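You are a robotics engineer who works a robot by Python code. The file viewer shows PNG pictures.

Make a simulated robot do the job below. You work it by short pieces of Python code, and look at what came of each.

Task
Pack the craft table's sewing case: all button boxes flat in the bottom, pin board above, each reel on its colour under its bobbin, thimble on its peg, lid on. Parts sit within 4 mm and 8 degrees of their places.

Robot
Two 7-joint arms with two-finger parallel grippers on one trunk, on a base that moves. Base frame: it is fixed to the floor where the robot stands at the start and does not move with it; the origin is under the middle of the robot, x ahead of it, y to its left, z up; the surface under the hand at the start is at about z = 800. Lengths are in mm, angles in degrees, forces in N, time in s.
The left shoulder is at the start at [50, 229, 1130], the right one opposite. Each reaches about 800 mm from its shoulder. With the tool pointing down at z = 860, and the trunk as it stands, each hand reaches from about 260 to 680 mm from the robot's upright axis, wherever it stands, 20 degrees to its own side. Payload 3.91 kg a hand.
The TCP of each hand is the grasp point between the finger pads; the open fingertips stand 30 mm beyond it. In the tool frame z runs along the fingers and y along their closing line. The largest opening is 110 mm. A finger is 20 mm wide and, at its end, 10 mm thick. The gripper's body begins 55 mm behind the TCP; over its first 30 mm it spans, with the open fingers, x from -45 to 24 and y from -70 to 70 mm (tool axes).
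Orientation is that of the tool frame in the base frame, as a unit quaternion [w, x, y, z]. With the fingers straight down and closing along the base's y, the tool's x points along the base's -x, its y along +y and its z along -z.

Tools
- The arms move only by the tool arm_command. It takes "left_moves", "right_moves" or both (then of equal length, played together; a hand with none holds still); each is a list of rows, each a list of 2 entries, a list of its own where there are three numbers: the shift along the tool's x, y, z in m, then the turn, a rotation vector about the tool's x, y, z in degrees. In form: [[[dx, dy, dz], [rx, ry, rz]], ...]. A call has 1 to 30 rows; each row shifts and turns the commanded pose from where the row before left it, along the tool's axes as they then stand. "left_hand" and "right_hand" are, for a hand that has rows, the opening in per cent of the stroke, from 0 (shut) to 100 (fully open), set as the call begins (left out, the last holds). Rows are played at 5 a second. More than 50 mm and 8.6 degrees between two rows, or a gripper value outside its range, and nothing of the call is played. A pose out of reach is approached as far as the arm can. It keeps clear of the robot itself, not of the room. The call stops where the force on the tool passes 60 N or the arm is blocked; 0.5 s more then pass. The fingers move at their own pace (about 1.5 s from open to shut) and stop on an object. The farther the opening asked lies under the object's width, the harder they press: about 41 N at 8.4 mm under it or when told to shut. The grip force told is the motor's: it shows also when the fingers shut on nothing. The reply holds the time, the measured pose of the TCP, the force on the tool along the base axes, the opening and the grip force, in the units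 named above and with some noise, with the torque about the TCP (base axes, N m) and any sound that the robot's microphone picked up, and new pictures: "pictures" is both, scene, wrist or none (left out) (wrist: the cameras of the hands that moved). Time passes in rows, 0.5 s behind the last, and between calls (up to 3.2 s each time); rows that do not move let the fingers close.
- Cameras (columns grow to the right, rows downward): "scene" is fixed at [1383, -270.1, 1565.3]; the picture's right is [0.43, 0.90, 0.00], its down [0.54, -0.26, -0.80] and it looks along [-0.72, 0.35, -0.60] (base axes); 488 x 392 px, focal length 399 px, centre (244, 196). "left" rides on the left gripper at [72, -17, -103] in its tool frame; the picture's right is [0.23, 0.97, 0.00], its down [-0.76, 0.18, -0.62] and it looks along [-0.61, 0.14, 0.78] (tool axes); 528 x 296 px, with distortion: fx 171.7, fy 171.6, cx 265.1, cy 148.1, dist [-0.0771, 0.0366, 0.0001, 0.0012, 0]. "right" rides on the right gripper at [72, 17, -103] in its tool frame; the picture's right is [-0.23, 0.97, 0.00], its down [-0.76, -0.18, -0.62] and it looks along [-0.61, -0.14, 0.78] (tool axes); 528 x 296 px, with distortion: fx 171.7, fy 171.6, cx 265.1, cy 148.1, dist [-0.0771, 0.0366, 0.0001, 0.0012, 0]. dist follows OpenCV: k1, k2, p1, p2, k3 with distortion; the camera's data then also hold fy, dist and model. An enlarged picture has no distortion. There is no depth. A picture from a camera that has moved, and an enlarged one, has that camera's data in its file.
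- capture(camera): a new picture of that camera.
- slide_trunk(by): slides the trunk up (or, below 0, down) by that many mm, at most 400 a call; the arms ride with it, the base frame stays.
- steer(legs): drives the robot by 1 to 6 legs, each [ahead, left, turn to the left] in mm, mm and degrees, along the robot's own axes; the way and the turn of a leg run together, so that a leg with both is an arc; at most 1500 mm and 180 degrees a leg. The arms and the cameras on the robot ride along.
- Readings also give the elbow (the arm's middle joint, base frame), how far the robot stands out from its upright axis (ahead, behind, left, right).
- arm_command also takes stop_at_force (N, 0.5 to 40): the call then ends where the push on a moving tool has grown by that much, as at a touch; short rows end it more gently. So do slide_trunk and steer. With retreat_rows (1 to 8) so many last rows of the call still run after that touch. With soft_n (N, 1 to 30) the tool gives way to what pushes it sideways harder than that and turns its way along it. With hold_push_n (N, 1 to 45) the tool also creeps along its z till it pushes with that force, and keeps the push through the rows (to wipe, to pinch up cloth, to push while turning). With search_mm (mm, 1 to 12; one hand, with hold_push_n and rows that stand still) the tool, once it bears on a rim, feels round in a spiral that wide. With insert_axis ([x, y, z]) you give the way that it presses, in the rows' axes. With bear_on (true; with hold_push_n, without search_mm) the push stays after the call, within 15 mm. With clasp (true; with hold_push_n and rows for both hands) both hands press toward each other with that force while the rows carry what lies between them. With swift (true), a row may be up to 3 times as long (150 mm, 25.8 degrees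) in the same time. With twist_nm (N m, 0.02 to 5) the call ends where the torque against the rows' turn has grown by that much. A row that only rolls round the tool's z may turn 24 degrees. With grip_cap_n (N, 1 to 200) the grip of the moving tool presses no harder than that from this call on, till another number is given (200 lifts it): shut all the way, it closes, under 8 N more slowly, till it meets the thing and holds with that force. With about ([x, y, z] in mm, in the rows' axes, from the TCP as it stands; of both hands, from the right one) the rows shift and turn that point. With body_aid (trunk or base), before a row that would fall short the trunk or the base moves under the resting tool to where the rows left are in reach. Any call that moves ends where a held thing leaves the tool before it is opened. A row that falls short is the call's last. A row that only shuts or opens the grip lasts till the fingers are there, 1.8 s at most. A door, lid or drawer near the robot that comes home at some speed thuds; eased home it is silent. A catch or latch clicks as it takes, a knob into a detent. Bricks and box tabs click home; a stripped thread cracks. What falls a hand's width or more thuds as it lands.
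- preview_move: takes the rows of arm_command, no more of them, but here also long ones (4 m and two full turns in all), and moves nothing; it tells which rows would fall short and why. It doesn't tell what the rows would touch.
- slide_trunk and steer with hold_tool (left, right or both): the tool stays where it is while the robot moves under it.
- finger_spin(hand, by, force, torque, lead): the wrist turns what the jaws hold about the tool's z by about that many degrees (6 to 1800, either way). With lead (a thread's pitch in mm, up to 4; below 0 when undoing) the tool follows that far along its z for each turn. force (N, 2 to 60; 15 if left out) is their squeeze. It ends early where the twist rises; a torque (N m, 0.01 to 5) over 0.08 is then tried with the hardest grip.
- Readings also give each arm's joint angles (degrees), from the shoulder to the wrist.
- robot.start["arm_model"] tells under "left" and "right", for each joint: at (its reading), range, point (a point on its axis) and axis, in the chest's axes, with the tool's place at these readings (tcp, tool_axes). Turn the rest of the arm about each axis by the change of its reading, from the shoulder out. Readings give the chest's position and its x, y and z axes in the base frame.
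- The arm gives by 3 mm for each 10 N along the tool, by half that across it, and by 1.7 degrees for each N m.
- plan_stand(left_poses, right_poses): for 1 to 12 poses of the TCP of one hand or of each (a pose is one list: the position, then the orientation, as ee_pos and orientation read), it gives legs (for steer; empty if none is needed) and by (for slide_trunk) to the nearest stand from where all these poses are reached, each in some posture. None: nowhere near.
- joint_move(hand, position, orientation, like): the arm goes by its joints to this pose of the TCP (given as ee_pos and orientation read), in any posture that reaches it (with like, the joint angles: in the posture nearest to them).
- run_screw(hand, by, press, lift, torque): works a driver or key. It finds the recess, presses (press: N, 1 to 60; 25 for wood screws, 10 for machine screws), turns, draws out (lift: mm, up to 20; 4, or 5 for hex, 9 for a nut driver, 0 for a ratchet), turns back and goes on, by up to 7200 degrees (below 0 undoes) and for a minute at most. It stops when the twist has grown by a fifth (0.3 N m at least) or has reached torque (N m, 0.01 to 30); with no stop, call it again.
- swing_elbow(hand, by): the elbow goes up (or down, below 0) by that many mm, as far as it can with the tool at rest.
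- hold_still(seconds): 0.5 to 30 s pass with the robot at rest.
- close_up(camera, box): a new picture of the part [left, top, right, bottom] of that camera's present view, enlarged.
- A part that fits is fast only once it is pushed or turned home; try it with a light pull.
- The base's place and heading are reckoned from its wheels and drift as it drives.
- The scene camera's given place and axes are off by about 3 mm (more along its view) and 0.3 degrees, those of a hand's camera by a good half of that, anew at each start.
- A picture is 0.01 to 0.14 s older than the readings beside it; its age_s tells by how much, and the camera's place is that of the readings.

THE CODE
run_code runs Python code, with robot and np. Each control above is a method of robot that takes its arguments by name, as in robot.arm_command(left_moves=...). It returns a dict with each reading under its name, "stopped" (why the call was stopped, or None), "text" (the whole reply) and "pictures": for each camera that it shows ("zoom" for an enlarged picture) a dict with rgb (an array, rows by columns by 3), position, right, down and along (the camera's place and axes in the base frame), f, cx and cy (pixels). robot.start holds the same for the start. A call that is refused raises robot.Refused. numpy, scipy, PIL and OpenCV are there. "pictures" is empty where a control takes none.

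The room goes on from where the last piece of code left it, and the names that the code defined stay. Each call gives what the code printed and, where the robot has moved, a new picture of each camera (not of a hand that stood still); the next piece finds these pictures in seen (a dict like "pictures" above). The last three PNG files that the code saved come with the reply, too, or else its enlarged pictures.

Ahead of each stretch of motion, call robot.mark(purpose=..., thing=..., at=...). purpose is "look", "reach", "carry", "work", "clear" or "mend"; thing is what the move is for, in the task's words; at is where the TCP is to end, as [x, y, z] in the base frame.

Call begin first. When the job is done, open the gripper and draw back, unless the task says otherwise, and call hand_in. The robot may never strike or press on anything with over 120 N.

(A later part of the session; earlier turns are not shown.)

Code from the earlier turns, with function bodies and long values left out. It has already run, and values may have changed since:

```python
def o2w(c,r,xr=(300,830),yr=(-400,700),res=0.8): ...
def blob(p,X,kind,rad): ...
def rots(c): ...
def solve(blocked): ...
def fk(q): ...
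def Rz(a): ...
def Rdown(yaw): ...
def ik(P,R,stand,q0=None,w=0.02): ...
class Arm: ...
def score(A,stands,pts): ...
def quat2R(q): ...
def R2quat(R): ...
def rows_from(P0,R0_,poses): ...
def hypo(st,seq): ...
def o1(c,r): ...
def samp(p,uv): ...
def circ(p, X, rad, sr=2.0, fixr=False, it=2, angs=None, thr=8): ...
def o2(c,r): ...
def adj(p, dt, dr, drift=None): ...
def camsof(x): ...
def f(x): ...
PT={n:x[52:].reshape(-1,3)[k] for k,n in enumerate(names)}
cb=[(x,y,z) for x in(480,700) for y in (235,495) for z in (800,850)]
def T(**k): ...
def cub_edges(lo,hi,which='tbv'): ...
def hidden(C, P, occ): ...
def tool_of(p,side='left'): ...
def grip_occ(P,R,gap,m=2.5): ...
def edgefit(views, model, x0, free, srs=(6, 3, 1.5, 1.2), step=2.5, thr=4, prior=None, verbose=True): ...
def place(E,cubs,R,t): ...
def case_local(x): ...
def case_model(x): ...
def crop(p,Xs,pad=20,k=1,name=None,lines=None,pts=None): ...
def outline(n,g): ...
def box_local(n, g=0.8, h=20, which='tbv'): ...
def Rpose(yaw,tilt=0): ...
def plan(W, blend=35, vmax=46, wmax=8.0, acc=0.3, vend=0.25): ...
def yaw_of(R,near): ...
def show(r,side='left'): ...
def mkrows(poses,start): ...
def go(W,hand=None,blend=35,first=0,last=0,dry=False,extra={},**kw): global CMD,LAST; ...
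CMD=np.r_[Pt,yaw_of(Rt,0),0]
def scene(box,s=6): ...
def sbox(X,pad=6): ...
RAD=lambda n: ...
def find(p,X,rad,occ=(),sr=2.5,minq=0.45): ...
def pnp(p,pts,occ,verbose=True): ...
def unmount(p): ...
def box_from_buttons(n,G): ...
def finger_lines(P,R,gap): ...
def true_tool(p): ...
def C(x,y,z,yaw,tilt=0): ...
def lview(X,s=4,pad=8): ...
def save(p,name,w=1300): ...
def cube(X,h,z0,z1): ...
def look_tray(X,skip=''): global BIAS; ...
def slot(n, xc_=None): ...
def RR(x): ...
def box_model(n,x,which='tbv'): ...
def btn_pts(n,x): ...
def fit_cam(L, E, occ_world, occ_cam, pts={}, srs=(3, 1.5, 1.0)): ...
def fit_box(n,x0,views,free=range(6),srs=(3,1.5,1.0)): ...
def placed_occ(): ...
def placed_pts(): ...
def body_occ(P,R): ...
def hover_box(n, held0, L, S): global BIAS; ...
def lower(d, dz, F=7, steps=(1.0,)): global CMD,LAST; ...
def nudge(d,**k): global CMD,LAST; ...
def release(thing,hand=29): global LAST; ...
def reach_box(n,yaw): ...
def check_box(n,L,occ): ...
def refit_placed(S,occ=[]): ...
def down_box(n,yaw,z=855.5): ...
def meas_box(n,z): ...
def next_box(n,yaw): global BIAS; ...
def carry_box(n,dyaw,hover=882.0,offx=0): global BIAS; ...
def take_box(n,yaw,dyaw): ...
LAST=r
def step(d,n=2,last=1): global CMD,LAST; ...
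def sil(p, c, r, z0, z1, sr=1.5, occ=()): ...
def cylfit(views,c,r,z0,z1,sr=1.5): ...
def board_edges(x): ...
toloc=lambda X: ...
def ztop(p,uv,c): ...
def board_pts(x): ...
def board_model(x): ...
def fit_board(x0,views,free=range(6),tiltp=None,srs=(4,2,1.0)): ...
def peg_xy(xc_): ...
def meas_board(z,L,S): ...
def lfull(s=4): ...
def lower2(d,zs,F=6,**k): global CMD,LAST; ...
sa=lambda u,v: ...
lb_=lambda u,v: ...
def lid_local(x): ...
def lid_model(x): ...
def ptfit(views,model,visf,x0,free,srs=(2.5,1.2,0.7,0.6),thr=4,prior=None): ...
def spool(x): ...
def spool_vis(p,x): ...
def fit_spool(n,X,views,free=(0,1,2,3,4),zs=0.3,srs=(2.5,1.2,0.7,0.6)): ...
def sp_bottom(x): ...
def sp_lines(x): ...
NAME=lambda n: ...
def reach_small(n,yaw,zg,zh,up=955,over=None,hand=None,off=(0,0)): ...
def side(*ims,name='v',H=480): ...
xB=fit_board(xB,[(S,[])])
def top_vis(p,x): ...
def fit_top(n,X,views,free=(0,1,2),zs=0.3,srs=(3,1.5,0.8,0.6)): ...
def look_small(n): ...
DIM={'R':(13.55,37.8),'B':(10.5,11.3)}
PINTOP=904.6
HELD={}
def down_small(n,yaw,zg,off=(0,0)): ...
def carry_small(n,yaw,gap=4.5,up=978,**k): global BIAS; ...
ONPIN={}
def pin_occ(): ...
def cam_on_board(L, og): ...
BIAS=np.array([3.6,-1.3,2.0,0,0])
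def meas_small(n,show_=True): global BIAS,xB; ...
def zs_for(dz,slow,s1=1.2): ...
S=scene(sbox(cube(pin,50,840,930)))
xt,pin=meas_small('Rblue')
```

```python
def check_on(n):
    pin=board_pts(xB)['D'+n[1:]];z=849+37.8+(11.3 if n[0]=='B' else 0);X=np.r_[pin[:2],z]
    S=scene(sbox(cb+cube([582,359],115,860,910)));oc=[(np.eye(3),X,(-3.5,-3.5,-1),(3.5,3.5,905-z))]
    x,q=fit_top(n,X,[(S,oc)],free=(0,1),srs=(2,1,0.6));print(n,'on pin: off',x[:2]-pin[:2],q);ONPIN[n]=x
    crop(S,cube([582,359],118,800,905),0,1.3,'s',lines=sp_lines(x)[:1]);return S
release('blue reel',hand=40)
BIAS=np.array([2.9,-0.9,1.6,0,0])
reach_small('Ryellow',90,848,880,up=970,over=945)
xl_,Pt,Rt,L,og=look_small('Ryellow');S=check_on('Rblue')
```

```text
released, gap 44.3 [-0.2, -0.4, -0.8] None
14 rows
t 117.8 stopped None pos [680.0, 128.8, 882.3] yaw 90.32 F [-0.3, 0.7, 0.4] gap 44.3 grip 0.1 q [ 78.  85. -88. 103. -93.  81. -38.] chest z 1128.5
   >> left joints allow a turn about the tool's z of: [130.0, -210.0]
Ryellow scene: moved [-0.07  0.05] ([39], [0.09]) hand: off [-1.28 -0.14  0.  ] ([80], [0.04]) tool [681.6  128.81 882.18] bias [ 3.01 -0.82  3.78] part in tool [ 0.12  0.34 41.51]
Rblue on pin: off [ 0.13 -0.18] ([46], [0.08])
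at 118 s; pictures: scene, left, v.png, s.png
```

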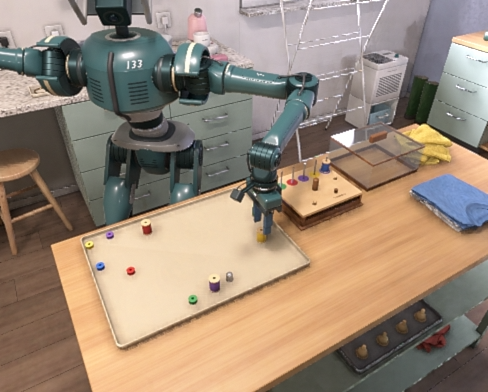

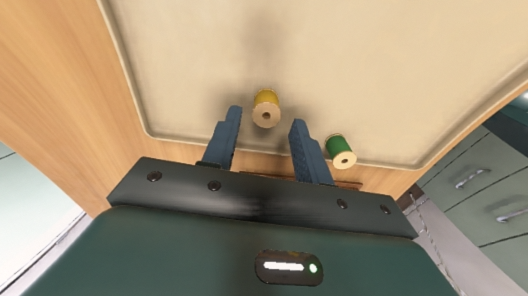

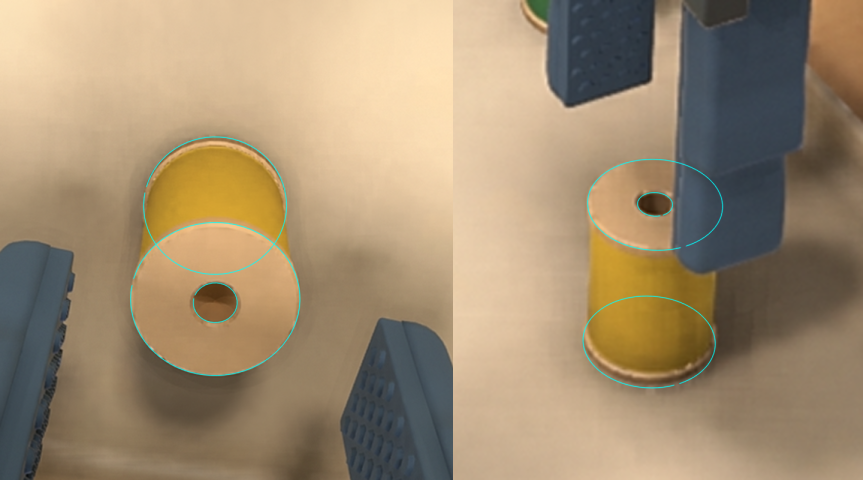

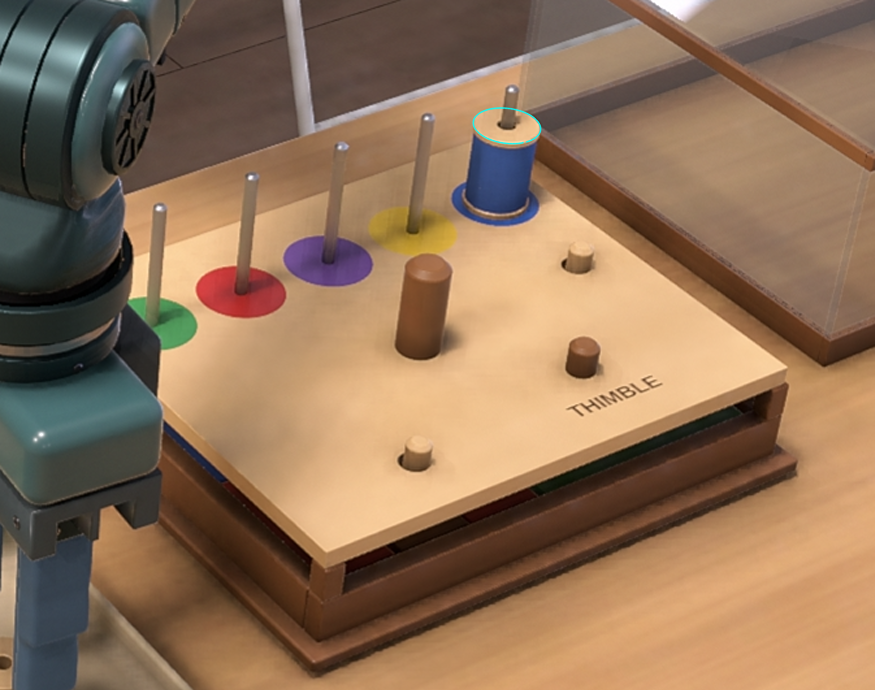

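```python
def look_small(n):
    X=PT[n];L=lview(cube(X,45,803,X[2]),6);Pt,Rt=true_tool(L);og=grip_occ(Pt,Rt,LAST['left_finger_gap'],1.5)
    S=scene(sbox(cube(X,35,803,870)))
    xs,qs=fit_top(n,X,[(S,og+body_occ(Pt,Rt))],free=(0,1),srs=(2,1,0.6))
    xl,ql=fit_top(n,X,[(L,og)],free=(0,1),srs=(4,2,1,0.6))
    xl,ql=fit_top(n,xl,[(L,og)],free=(0,1,2),zs=0.25,srs=(0.7,0.6))
    d=xl[:3]-X[:3];Pt=Pt-d;print(n,'scene: moved',xs[:2]-X[:2],qs,'hand: off',d,ql,'tool',Pt,'bias',Pt-CMD[:3],'part in tool',Rt.T@(X-Pt))
    a,_=crop(L,cube(X,30,803,X[2]),0,None,lines=sp_lines(xl));b,_=crop(S,cube(X,30,803,X[2]+20),0,None,lines=sp_lines(xs));side(a,b,name='v',H=400)
    return xl,Pt,Rt,L,og
BIAS=np.array([3.0,-0.85,2.4,0.1,0]);CB=np.array([1.3,0.35,1.5,0.0,0])
down_small('Ryellow',90,848)
xt,pin=carry_small('Ryellow',95,gap=3.8)
```

```text
4 rows
t 119.0 stopped None pos [680.0, 129.2, 849.3] yaw 90.32 F [0.2, 1.1, -0.2] gap 44.3 grip 0.0 q [ 75.  84. -90. 102. -95.  76. -38.] chest z 1128.5
   >> left joints allow a turn about the tool's z of: [130.0, -210.0]
Ryellow scene: moved [0. 0.] ([0], [None]) hand: off [-1.43  0.93  0.15] ([80], [0.06]) tool [681.86 128.53 849.38] bias [ 3.37 -1.06  3.78] part in tool [-0.21  0.4   8.71]
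17 rows
t 122.9 stopped None pos [526.1, 396.4, 958.5] yaw 95.11 F [0.0, -0.1, 0.4] gap 25.6 grip 41.1 q [ 91. 136. -86. 111. -89.  94. -75.] chest z 1128.3
   >> left joints allow a turn about the tool's z of: [90.0, -240.0]
  n [297] med|r| [0.03]
   board [582.4  358.22 848.96   5.19   0.05  -0.03] ['Dgreen', 'Dred', 'Dpurple', 'Dyellow', 'H1', 'H2'] err 0.27
   board shift [ 0.   -0.01 -0.  ]
  n [139] med|r| [0.04]
   board [582.38 356.64 849.82   5.01   0.04  -0.03] ['Dred', 'Dpurple', 'Dyellow', 'H2'] err 0.11
   tool [527.13 397.45 957.52] bias [1.85 1.52 4.11 0.14 0.  ] tilt [-0.21 -0.08] in tool [-0.16  0.6   8.71]
   top L [526.5  397.55 948.81] ([63], [0.05]) both [526.68 397.02 949.54] ([64, 23], [0.04, 0.15])
   pin-part [-0.02 -0.8 ] bottom z 911.38
at 123 s; pictures: scene, left, v.png
```

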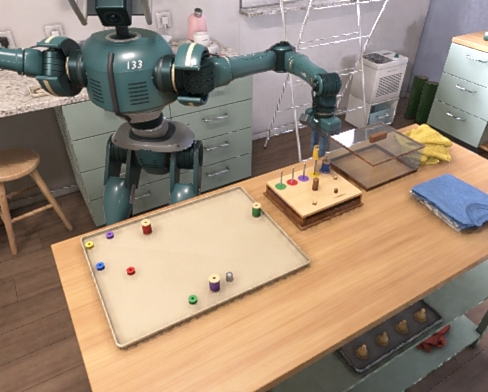

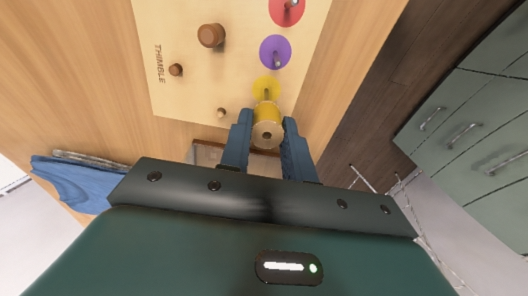

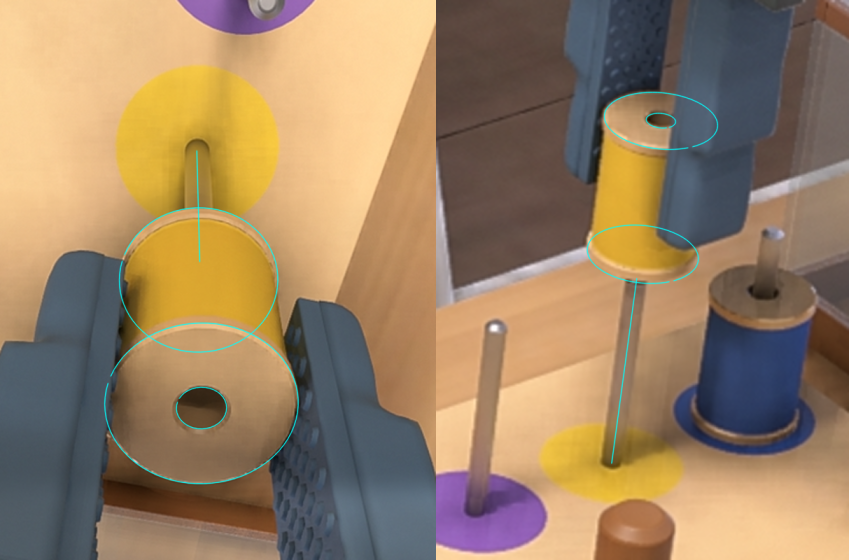

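```python
def zs_for(gap,dz):
    z=[];a=gap-2.0
    if a>0.8: z+=list(a*np.arange(1,int(np.ceil(a/3))+1)/np.ceil(a/3))
    b=max(a,0);z+=list(b+np.array([1.3,2.6,3.9,5.6]));rest=dz-3-z[-1]
    if rest>0: n=int(np.ceil(rest/5));z+=list(z[-1]+rest*np.arange(1,n+1)/n)
    return [v for v in z if v<dz-1.2]+[dz-1.0,dz]
def insert(n,d):
    zb=xt[2]-DIM[n[0]][1];seat=849 if n[0]=='R' else 886.8
    r=lower2([d[0],d[1],0],zs_for(zb-PINTOP,zb-seat+0.8),F=5);return meas_small(n)
xt,pin=insert('Ryellow',[0.15,-0.35])
```

```text
t 127.3 stopped stopped in row 18 (left hand): the force on the tool changed by as much as was asked; the commanded pose now lies on the row's line, as far along as the tool got pos [526.2, 394.7, 895.7] yaw 95.11 F [-0.4, -0.7, 0.8] gap 25.6 grip 40.8 q [ 91. 135. -97. 111. -93.  84. -75.] chest z 1123.5
   >> left joints allow a turn about the tool's z of: [90.0, -250.0]
   >> stopped in row 18 (left hand): the force on the tool changed by as much as was asked; the commanded pose now lies on the row's line, as far along as the tool got
  n [279] med|r| [0.04]
   board [582.42 358.23 848.96   5.19   0.05  -0.03] ['Dgreen', 'Dred', 'Dpurple', 'H1', 'H2'] err 0.24
   board shift [0.02 0.   0.  ]
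  n [131] med|r| [0.03]
   board [581.19 358.18 849.86   5.13   0.    -0.02] ['Dred', 'Dpurple', 'H2'] err 0.16
   tool [527.45 396.14 894.89] bias [2.01 0.57 4.28 0.12 0.  ] tilt [-0.21 -0.05] in tool [-0.12  0.53  8.71]
   top L [526.88 396.21 886.18] ([55], [0.12]) both [527.2  395.22 887.48] ([56, 0], [0.08, None])
   pin-part [-0.47  0.77] bottom z 849.03
at 127 s; pictures: scene, left, v.png
```

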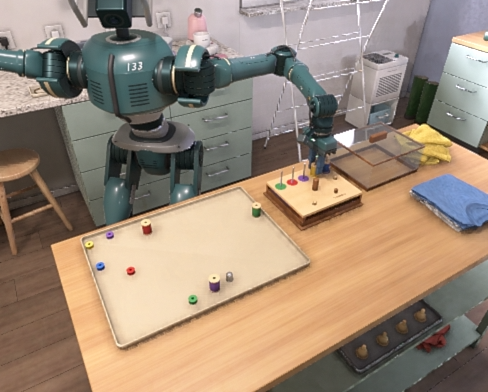

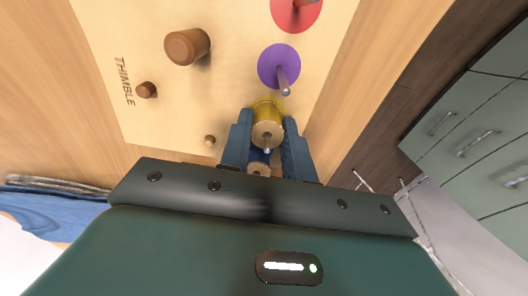

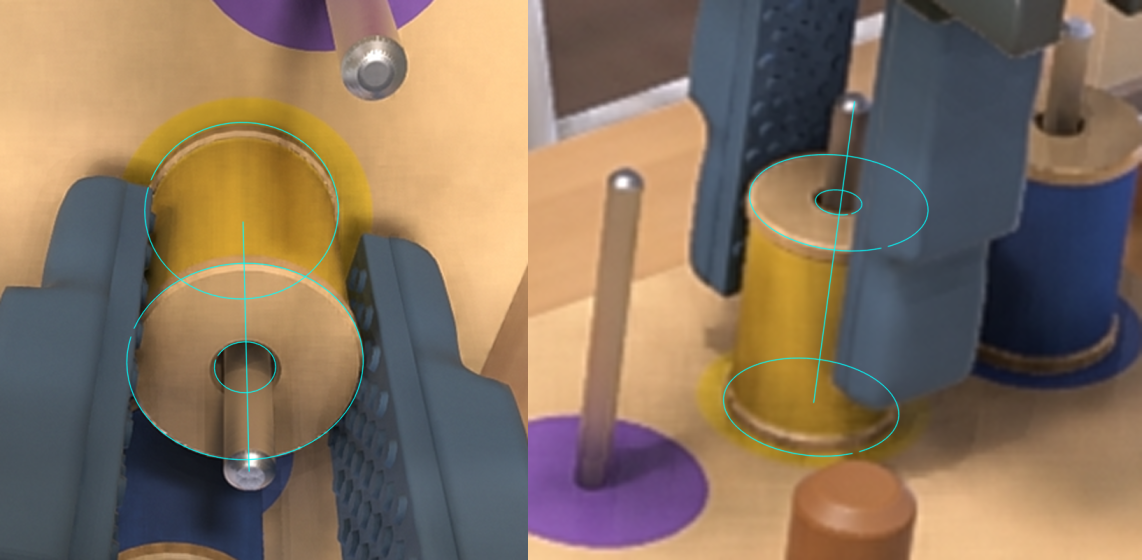

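```python
release('yellow reel',hand=40)
BIAS=np.array([3.7,-0.9,3.8,0.1,0])
reach_small('Rpurple',90,848,880,up=967,over=940)
xl_,Pt,Rt,L,og=look_small('Rpurple');S=check_on('Ryellow')
```

```text
released, gap 44.6 [-0.3, -0.3, -0.2] None
18 rows
t 131.8 stopped None pos [782.9, -48.3, 879.2] yaw 90.00 F [-0.2, 0.1, -0.2] gap 44.6 grip 0.0 q [ 82.  47. -87.  63. -94.  85. -40.] chest z 1129.1
   >> left joints allow a turn about the tool's z of: [130.0, -210.0]
Rpurple scene: moved [ 1.44 -0.41] ([5], [0.01]) hand: off [-1.64 -0.08 -0.06] ([80], [0.04]) tool [784.54 -48.83 879.67] bias [3.27 0.04 3.47] part in tool [ 0.96 -0.38 38.97]
Ryellow on pin: off [ 0.27 -0.68] ([52], [0.12])
at 132 s; pictures: scene, left, v.png, s.png
```

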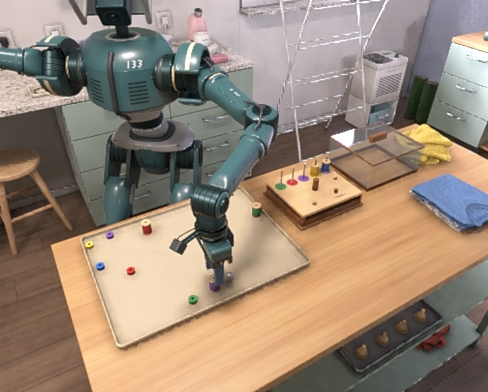

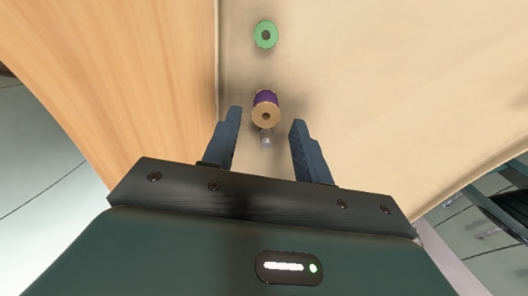

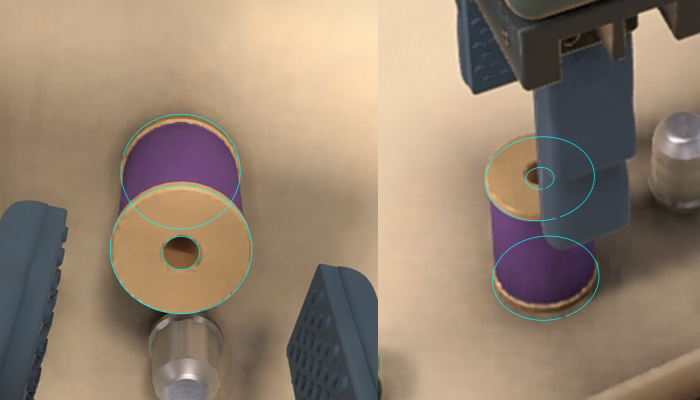

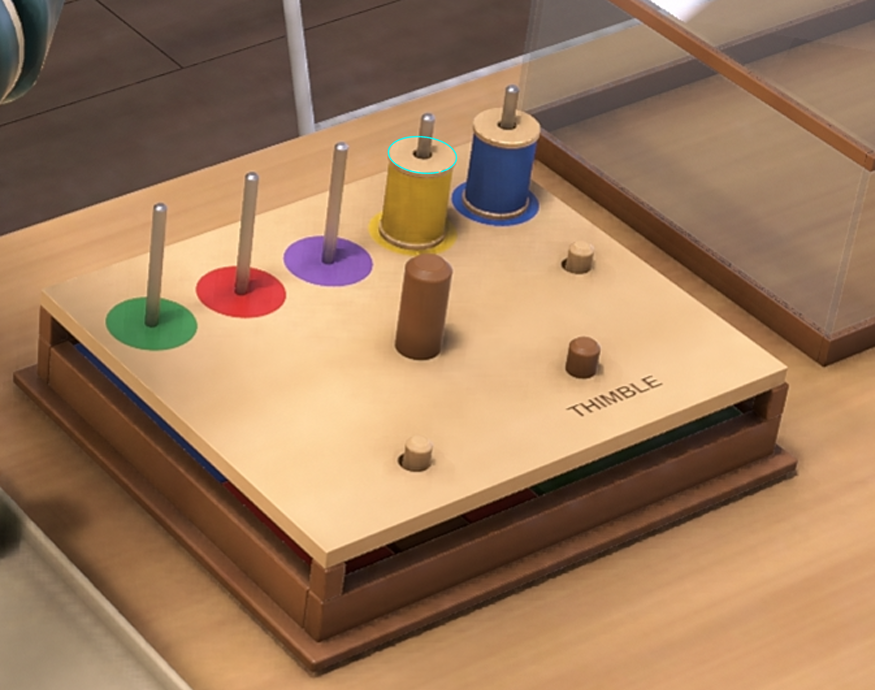

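```python
BIAS=np.array([3.4,-0.4,3.5,0.05,0]);CB=np.array([1.8,0.8,3.7,0.1,0])
down_small('Rpurple',90,848)
xt,pin=carry_small('Rpurple',95,gap=3.8)
```

```text
4 rows
t 132.9 stopped None pos [783.7, -49.5, 848.2] yaw 90.00 F [-0.2, 0.4, 0.4] gap 44.6 grip 0.1 q [ 79.  45. -88.  61. -94.  81. -40.] chest z 1129.1
   >> left joints allow a turn about the tool's z of: [130.0, -210.0]
Rpurple scene: moved [0. 0.] ([0], [None]) hand: off [-1.89  0.9   0.45] ([80], [0.06]) tool [784.92 -49.9  847.94] bias [ 3.35 -0.53  3.44] part in tool [-0.14 -0.05  7.24]
20 rows
t 137.5 stopped None pos [529.6, 354.5, 953.2] yaw 94.94 F [0.8, 0.6, 0.3] gap 25.3 grip 41.4 q [ 91. 134. -87. 118. -89.  94. -67.] chest z 1125.0
   >> left joints allow a turn about the tool's z of: [100.0, -240.0]
  n [281] med|r| [0.04]
   board [582.42 358.22 848.96   5.19   0.05  -0.03] ['Dgreen', 'Dred', 'Dpurple', 'H1', 'H2'] err 0.26
   board shift [ 0.02 -0.    0.  ]
  n [165] med|r| [0.03]
   board [581.8  356.44 849.97   5.09  -0.04   0.02] ['Dgreen', 'Dred', 'Dpurple', 'H1', 'H2'] err 0.17
   tool [530.02 355.56 952.32] bias [1.39 3.03 2.58 0.02 0.  ] tilt [-0.05 -0.04] in tool [-0.22  0.39  7.24]
   top L [529.6  355.74 945.08] ([61], [0.05]) both [529.72 355.39 945.57] ([63, 10], [0.04, 0.1])
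   pin-part [ 0.76 -2.1 ] bottom z 907.53
at 138 s; pictures: scene, left, v.png
```

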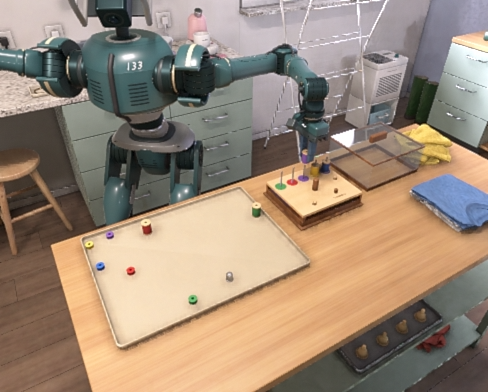

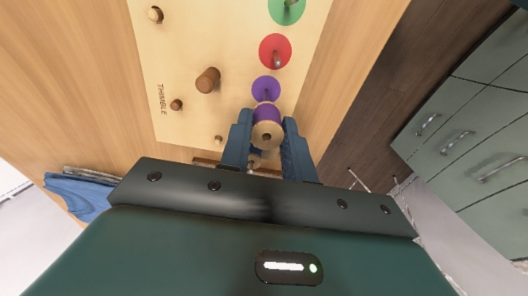

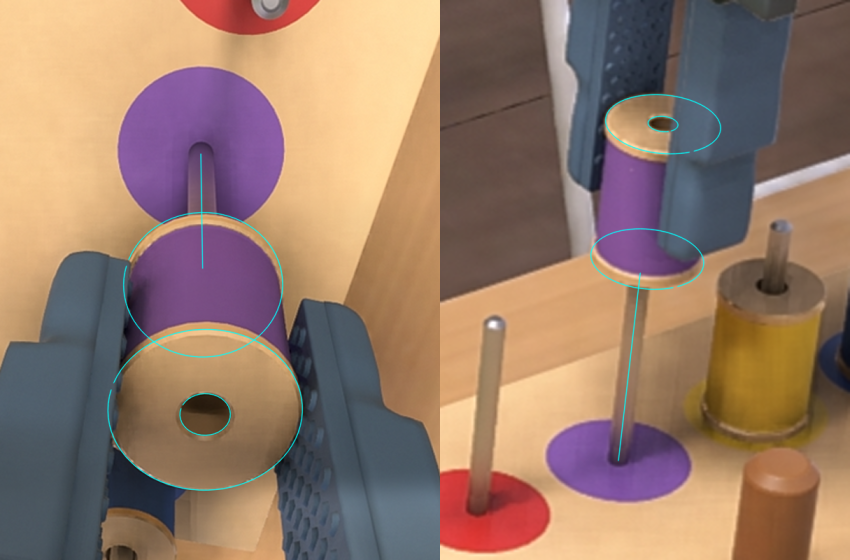

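```python
step([0.6,-1.5,-0.8,0,0],n=1)
xt,pin=meas_small('Rpurple')
```

```text
t 138.1 stopped None pos [529.0, 351.4, 951.0] yaw 94.94 F [0.6, -0.4, 0.4] gap 25.3 grip 41.2 q [ 91. 133. -87. 118. -89.  94. -67.] chest z 1125.0
   >> left joints allow a turn about the tool's z of: [100.0, -240.0]
[91.3, 133.4, -87.1, 117.9, -88.8, 93.8, -66.8]
  n [281] med|r| [0.04]
   board [582.42 358.22 848.96   5.19   0.05  -0.03] ['Dgreen', 'Dred', 'Dpurple', 'H1', 'H2'] err 0.27
   board shift [ 0.03 -0.01  0.  ]
  n [165] med|r| [0.03]
   board [581.93 357.43 850.26   5.19   0.01   0.04] ['Dgreen', 'Dred', 'Dpurple', 'H1', 'H2'] err 0.16
   tool [530.74 353.37 951.26] bias [1.51 2.35 2.32 0.01 0.  ] tilt [-0.03 -0.05] in tool [-0.21  0.42  7.24]
   top L [530.3  353.54 944.02] ([61], [0.06]) both [530.4  353.27 944.42] ([61, 10], [0.06, 0.13])
   pin-part [0.07 0.06] bottom z 906.42
at 138 s; pictures: scene, v.png
```

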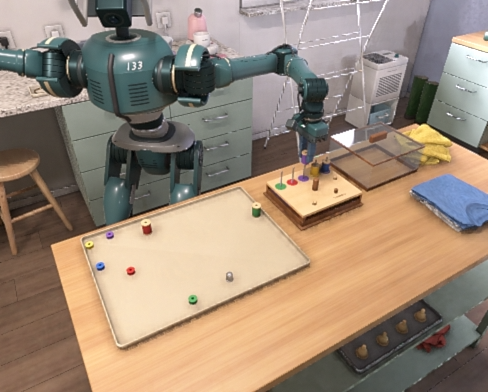

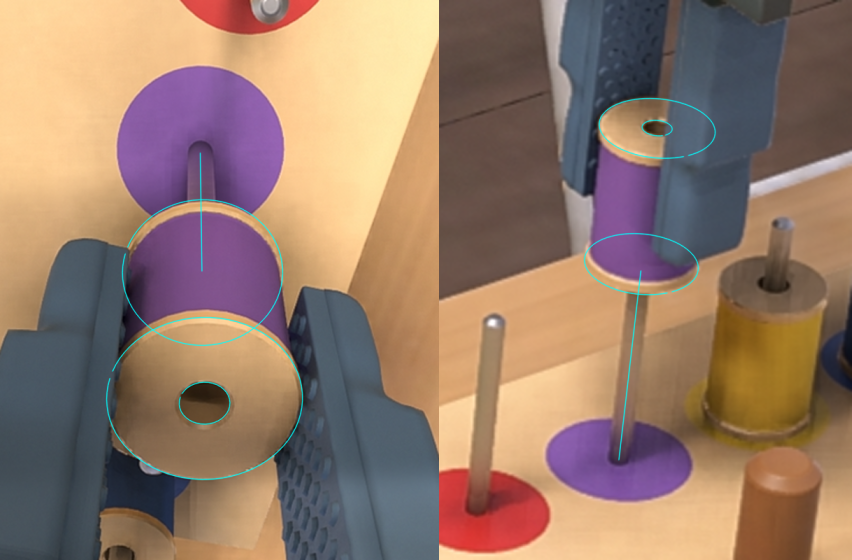

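```python
xt,pin=insert('Rpurple',[0.0,0.1])
```

```text
t 139.8 stopped stopped in row 6 (left hand): the force on the tool changed by as much as was asked; the commanded pose now lies on the row's line, as far along as the tool got pos [529.4, 350.9, 949.1] yaw 94.94 F [-0.2, 0.2, -0.4] gap 25.3 grip 40.6 q [ 91. 133. -88. 118. -89.  93. -67.] chest z 1124.9
   >> left joints allow a turn about the tool's z of: [100.0, -240.0]
   >> stopped in row 6 (left hand): the force on the tool changed by as much as was asked; the commanded pose now lies on the row's line, as far along as the tool got
  n [282] med|r| [0.03]
   board [582.44 358.22 848.96   5.2    0.05  -0.03] ['Dgreen', 'Dred', 'Dpurple', 'H1', 'H2'] err 0.29
   board shift [ 0.04 -0.    0.01]
  n [165] med|r| [0.03]
   board [581.   355.3  849.15   5.08  -0.02   0.04] ['Dgreen', 'Dred', 'Dpurple', 'H1', 'H2'] err 0.15
   tool [531.06 352.44 947.8 ] bias [1.84 1.32 0.76 0.   0.  ] tilt [-0.07 -0.02] in tool [-0.22  0.42  7.24]
   top L [530.62 352.62 940.56] ([61], [0.06]) both [530.74 352.28 941.04] ([61, 9], [0.04, 0.03])
   pin-part [-0.27  1.01] bottom z 903.0
at 140 s; pictures: scene, left, v.png
```

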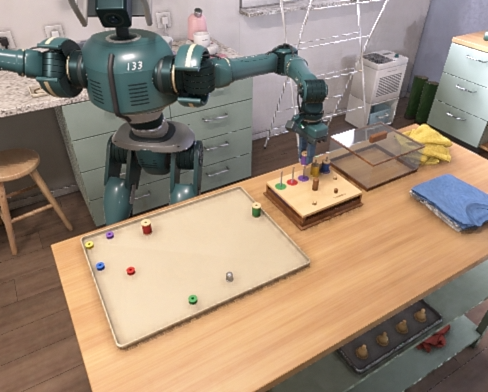

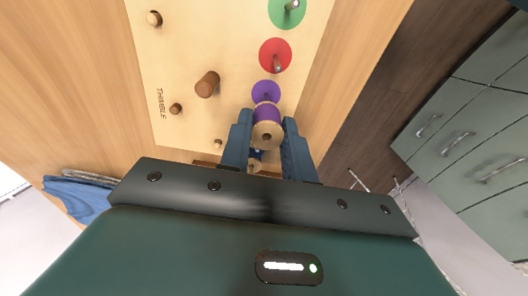

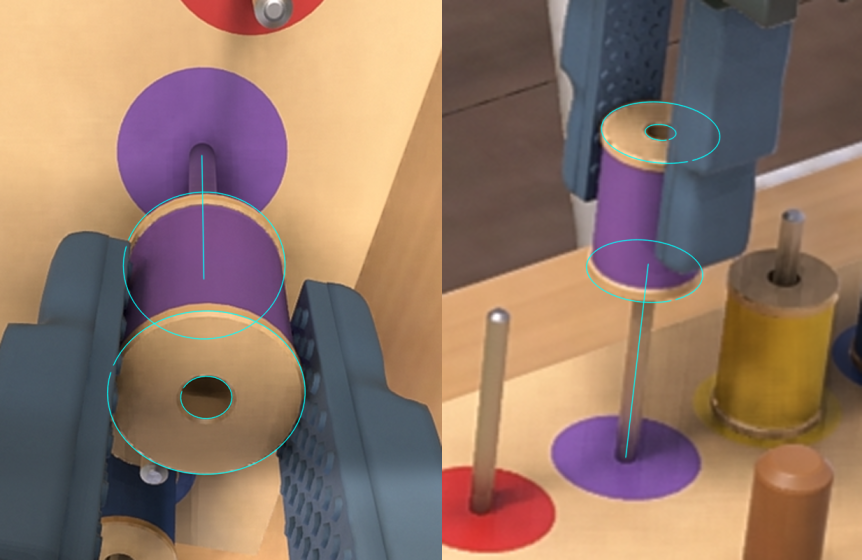

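```python
z=[-0.3,0.5,1.6,3.0,5.0];rest=903-849+0.8-3-5;z+=list(5+rest*np.arange(1,11)/10)+[53.8,54.8]
r=lower2([-0.2,1.0,0],z,F=5);xt,pin=meas_small('Rpurple')
```

```text
t 143.4 stopped None pos [529.2, 350.2, 895.6] yaw 94.94 F [-0.9, -0.3, 3.8] gap 25.3 grip 41.1 q [ 90. 133. -97. 118. -93.  84. -66.] chest z 1120.2
   >> left joints allow a turn about the tool's z of: [100.0, -240.0]
  n [262] med|r| [0.04]
   board [582.44 358.22 848.96   5.21   0.05  -0.03] ['Dgreen', 'Dred', 'H1', 'H2'] err 0.25
   board shift [ 0.05 -0.    0.02]
  n [90] med|r| [0.03]
   board [581.04 357.03 850.69   5.13  -0.03  -0.23] ['Dgreen', 'Dred', 'H1'] err 0.1
   tool [531.08 352.6  894.07] bias [2.05 0.48 1.83 0.   0.  ] tilt [-0.09  0.06] in tool [-0.2   0.44  7.24]
   top L [530.61 352.77 886.83] ([53], [0.08]) both [530.96 351.78 888.13] ([55, 0], [0.06, None])
   pin-part [-0.37  1.19] bottom z 849.68
at 143 s; pictures: scene, left, v.png
```

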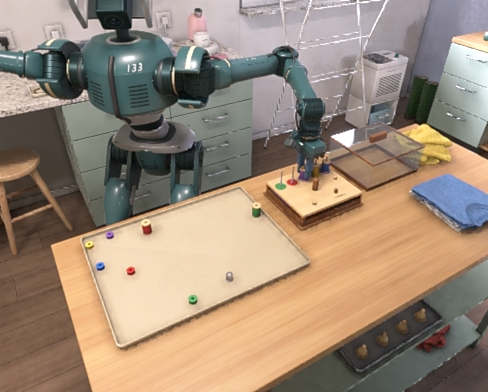

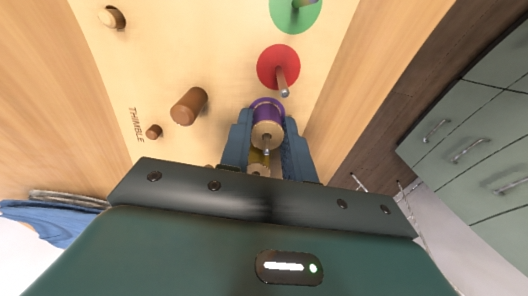

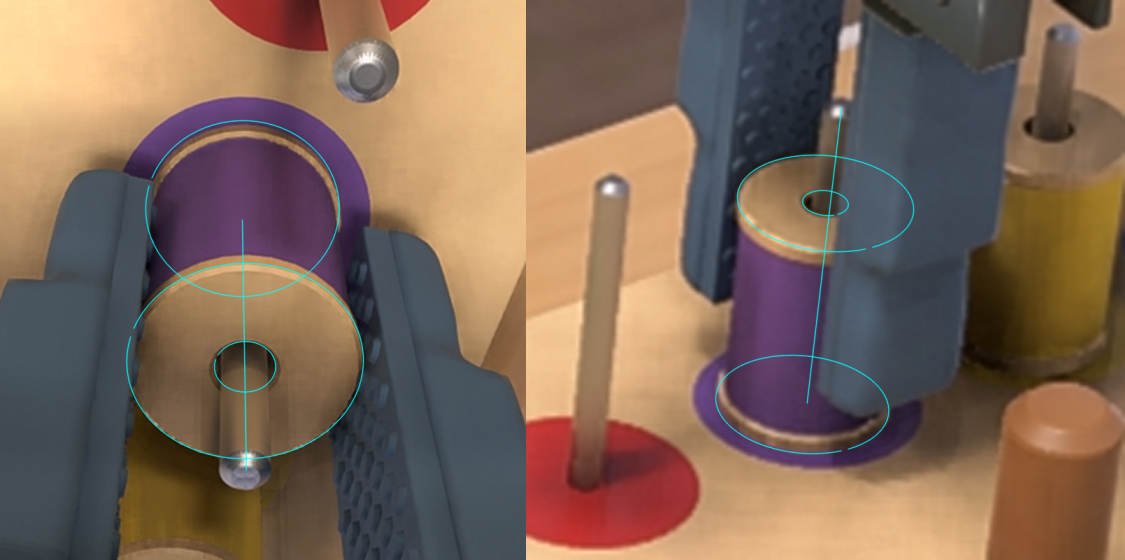

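```python
release('purple reel',hand=40)
BIAS=np.array([3.4,-0.9,1.5,0.1,0])
reach_small('Rred',90,848,880,up=969,over=940)
xl_,Pt,Rt,L,og=look_small('Rred');S=check_on('Rpurple')
```

```text
released, gap 44.3 [0.8, 0.0, -0.4] None
18 rows
t 147.7 stopped None pos [518.2, -147.6, 879.1] yaw 90.32 F [-0.2, -0.2, -0.9] gap 44.3 grip 0.0 q [ 82.  42. -90. 114. -98.  88.  16.] chest z 1120.0
   >> left joints allow a turn about the tool's z of: [180.0, -160.0]
Rred scene: moved [ 0.51 -0.31] ([12], [0.11]) hand: off [-0.21  0.93  1.1 ] ([80], [0.06]) tool [ 518.68 -149.09  879.33] bias [ 1.7  -3.08  0.83] part in tool [-2.11 -1.75 38.57]
Rpurple on pin: off [-0.06 -0.69] ([48], [0.12])
at 148 s; pictures: scene, left, v.png, s.png
```

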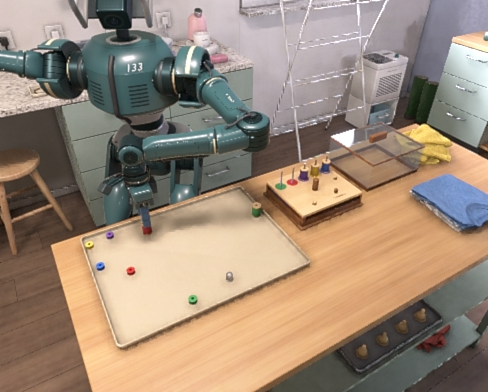

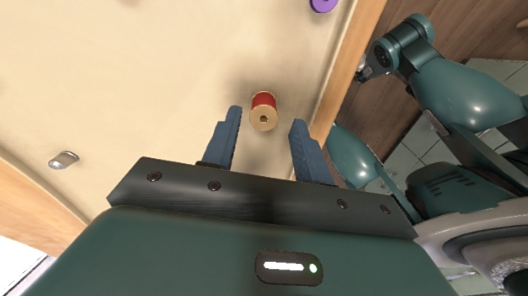

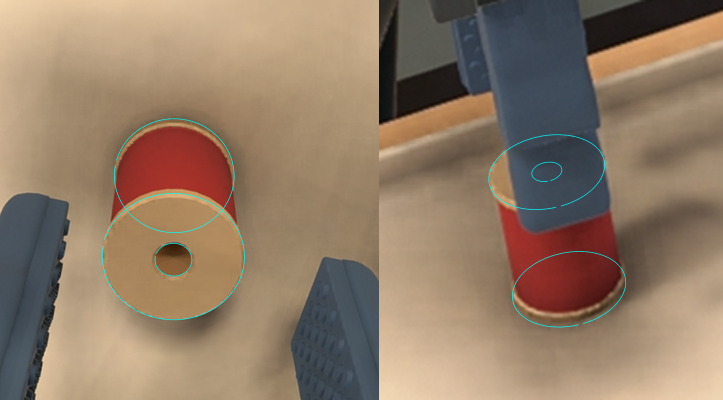

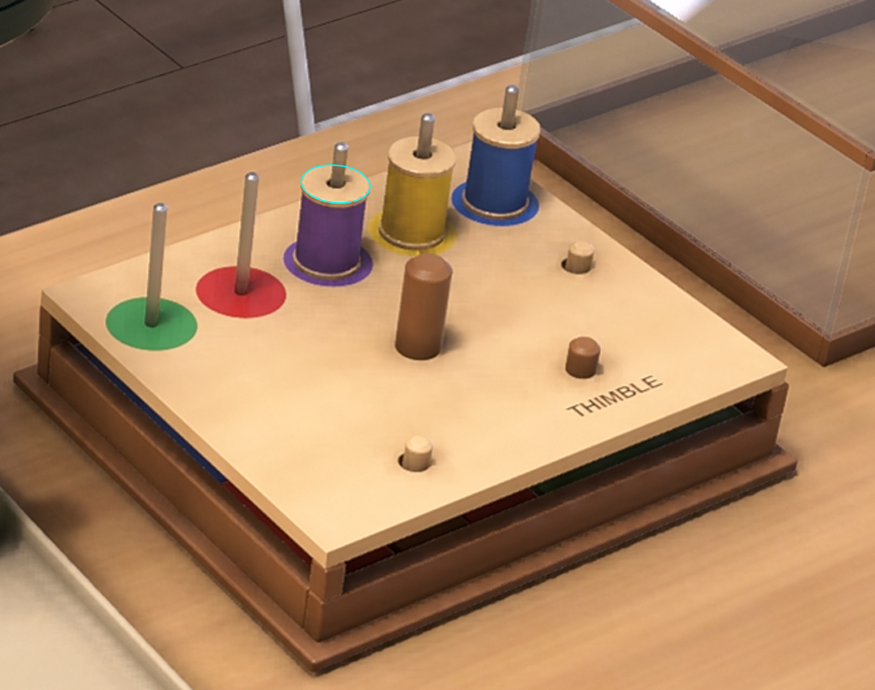

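```python
def go(W,hand=None,blend=35,first=0,last=0,dry=False,extra={},tail=(),**kw):
    global CMD,LAST
    W=[np.r_[np.array(w,float),np.zeros(5-len(w))] for w in W];W[-1]=W[-1]+[0,0,sum(tail),0,0]
    poses=list(plan([CMD]+list(W),blend,**kw))
    for t in tail: poses.append(poses[-1]-[0,0,t,0,0])
    rows=[[[0,0,0],[0,0,0]]]*first+mkrows(poses,CMD)+[[[0,0,0],[0,0,0]]]*last
    assert len(rows)<=30,len(rows)
    pv=robot.preview_move(left_moves=rows)['text']
    if dry or not pv.startswith('every row'):
        print(len(rows),'rows;',pv)
        if dry: return poses
        raise RuntimeError('not in reach')
    a=dict(left_moves=rows,**extra)
    if hand is not None: a['left_hand']=hand
    r=robot.arm_command(**a);CMD=poses[-1].copy();LAST=r;print(len(rows),'rows');show(r);return r
def carry_small(n,yaw,gap=3.0,up=978,**k):
    global BIAS
    pin=board_pts(xB)['D'+n[1:]];o=HELD['o'].copy();o[1]=0.45;H=DIM[n[0]][1]
    T=np.r_[pin[:2],PINTOP+gap+H]-Rdown(yaw)@o;zend=(849 if n[0]=='R' else 849+37.8)+H+o[2]
    robot.mark(purpose='carry',thing=NAME(n),at=[T[0],T[1],zend]);BIAS=CB.copy();PT.pop(n,None);up=T[2]+28
    go([np.r_[CMD[:2],up,CMD[3:]],C(T[0],T[1],up,yaw),C(*T,yaw)],hand=0,first=1,last=1,tail=(3.4,2.4,1.6,1.0,0.6),blend=[(70,70),(55,16)],**k)
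    return meas_small(n)
BIAS=np.array([2.3,-2.2,1.0,0.1,0]);CB=np.array([1.9,0.5,1.2,0.05,0])
down_small('Rred',90,848)
xt,pin=carry_small('Rred',95)
```

```text
4 rows
t 148.9 stopped None pos [518.9, -145.4, 847.6] yaw 90.32 F [0.1, -0.3, 0.8] gap 44.3 grip 0.2 q [  78.   42.  -92.  112. -102.   84.   15.] chest z 1127.5
   >> left joints allow a turn about the tool's z of: [190.0, -160.0]
Rred scene: moved [ 2.05 -0.31] ([4], [0.03]) hand: off [-1.34 -0.3   2.32] ([79], [0.05]) tool [ 520.32 -147.13  847.09] bias [ 2.23 -2.41  0.09] part in tool [-0.18 -0.08  6.32]
23 rows
t 154.1 stopped None pos [534.0, 307.8, 950.4] yaw 94.94 F [0.0, 0.3, -0.3] gap 25.7 grip 41.0 q [ 92. 130. -88. 124. -89.  93. -58.] chest z 1129.7
   >> left joints allow a turn about the tool's z of: [110.0, -230.0]
  n [264] med|r| [0.04]
   board [582.44 358.21 848.96   5.21   0.05  -0.03] ['Dgreen', 'Dred', 'H1', 'H2'] err 0.28
   board shift [ 0.05 -0.01  0.02]
  n [175] med|r| [0.03]
   board [580.46 356.29 849.07   5.15   0.05  -0.03] ['Dgreen', 'Dred', 'H1'] err 0.32
   tool [535.13 309.86 950.68] bias [ 2.24 -0.01  0.16 -0.1   0.  ] tilt [-0.2   0.17] in tool [-0.12  0.43  6.32]
   top L [534.67 309.96 944.36] ([64], [0.04]) both [534.65 310.02 944.27] ([64, 6], [0.06, 0.03])
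   pin-part [-0.34  0.52] bottom z 906.51
at 154 s; pictures: scene, left, v.png
```

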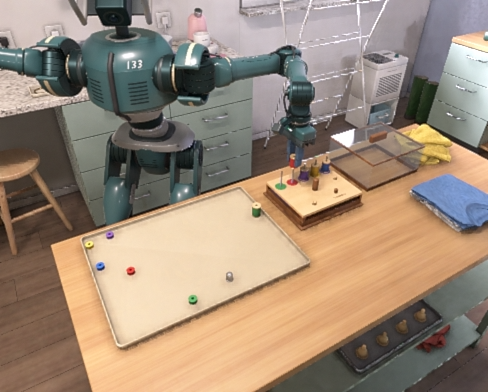

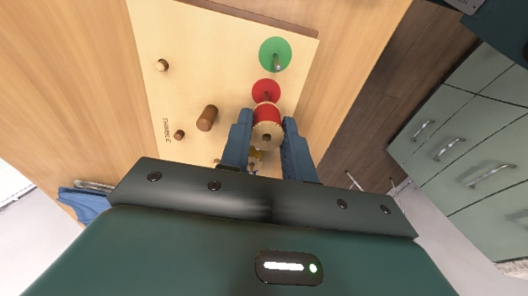

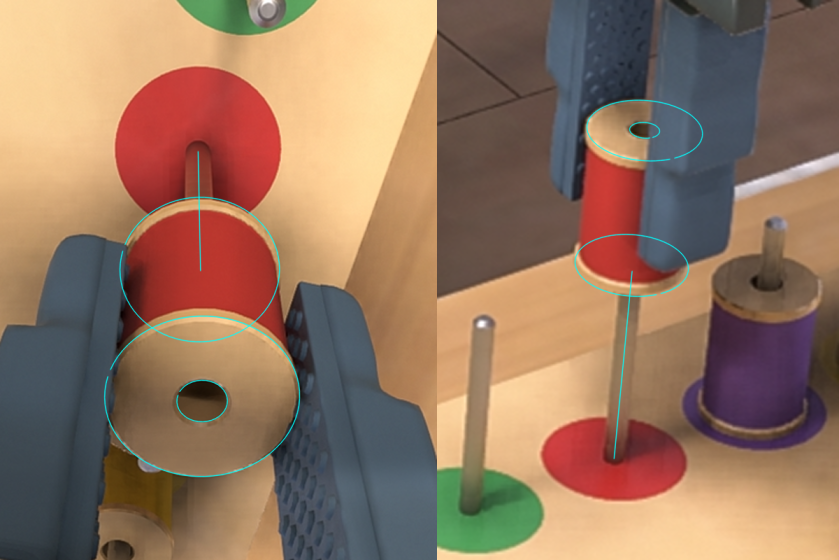

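```python
xt,pin=insert('Rred',[-0.3,0.5])
```

```text
t 157.8 stopped None pos [532.7, 310.4, 893.8] yaw 94.94 F [0.0, 0.1, 3.1] gap 25.7 grip 41.4 q [ 91. 130. -99. 123. -95.  83. -58.] chest z 1126.3
   >> left joints allow a turn about the tool's z of: [110.0, -230.0]
  n [247] med|r| [0.03]
   board [581.91 358.22 848.96   5.15   0.05  -0.03] ['Dgreen', 'H1', 'H2'] err 0.15
   board shift [-0.49 -0.   -0.04]
  n [127] med|r| [0.03]
   board [580.81 357.28 850.73   5.15   0.05  -0.04] ['Dgreen', 'H1'] err 0.28
   tool [534.06 310.92 893.15] bias [ 1.47  0.55  0.94 -0.07  0.  ] tilt [ 0.18 -0.09] in tool [0.   0.32 6.32]
   top L [533.76 310.88 886.83] ([54], [0.09]) both [533.92 310.31 887.62] ([54, 0], [0.07, None])
   pin-part [-0.03 -0.06] bottom z 849.42
at 158 s; pictures: scene, left, v.png
```

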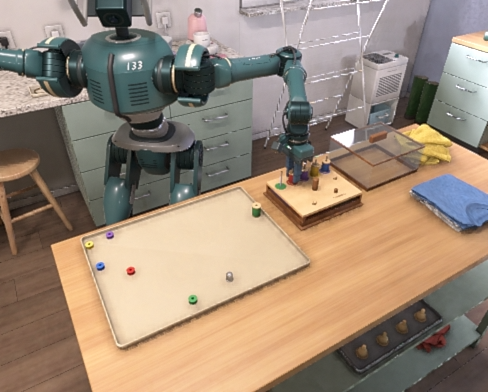

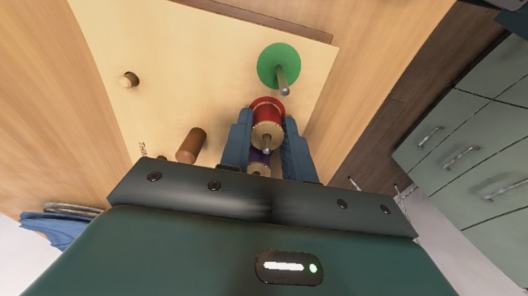

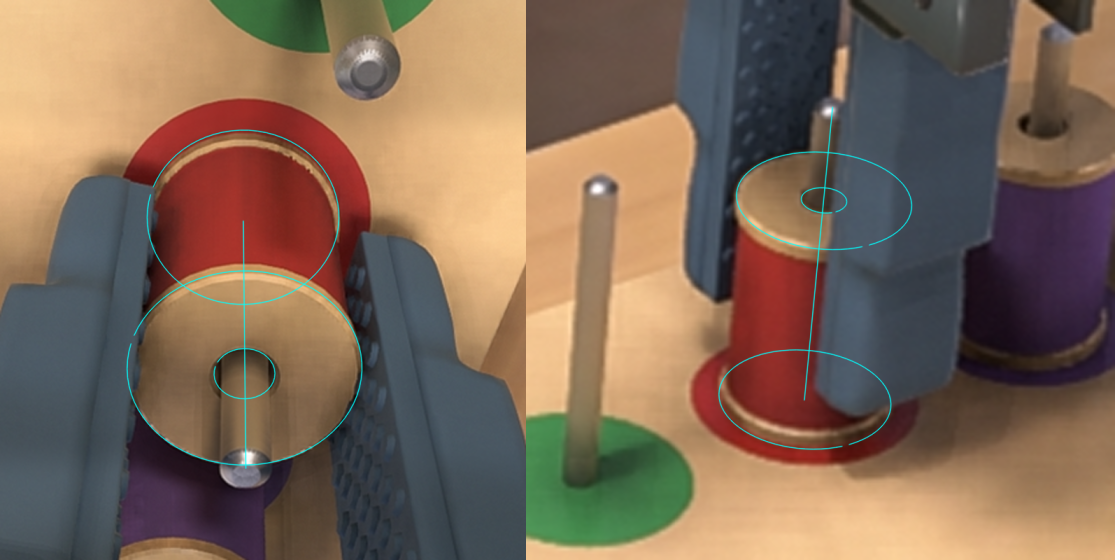

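```python
release('red reel',hand=40)
BIAS=np.array([2.3,-0.5,0.6,0.1,0])
reach_small('Rgreen',93,848,880,up=969,over=955)
xl_,Pt,Rt,L,og=look_small('Rgreen');S=check_on('Rred')
```

```text
released, gap 44.2 [-1.0, -0.2, -0.4] None
10 rows
t 161.7 stopped None pos [578.8, 163.8, 880.6] yaw 92.92 F [-1.1, -0.3, 0.2] gap 44.2 grip 0.1 q [ 80. 103. -93. 126. -95.  79. -30.] chest z 1122.3
   >> left joints allow a turn about the tool's z of: [140.0, -200.0]
Rgreen scene: moved [-0.    0.37] ([46], [0.04]) hand: off [ 0.05 -0.38  1.18] ([80], [0.04]) tool [580.9  164.78 880.09] bias [2.98 0.64 0.69] part in tool [ 1.15  0.79 39.43]
Rred on pin: off [-0.23  0.11] ([40], [0.1])
at 162 s; pictures: scene, left, v.png, s.png
```

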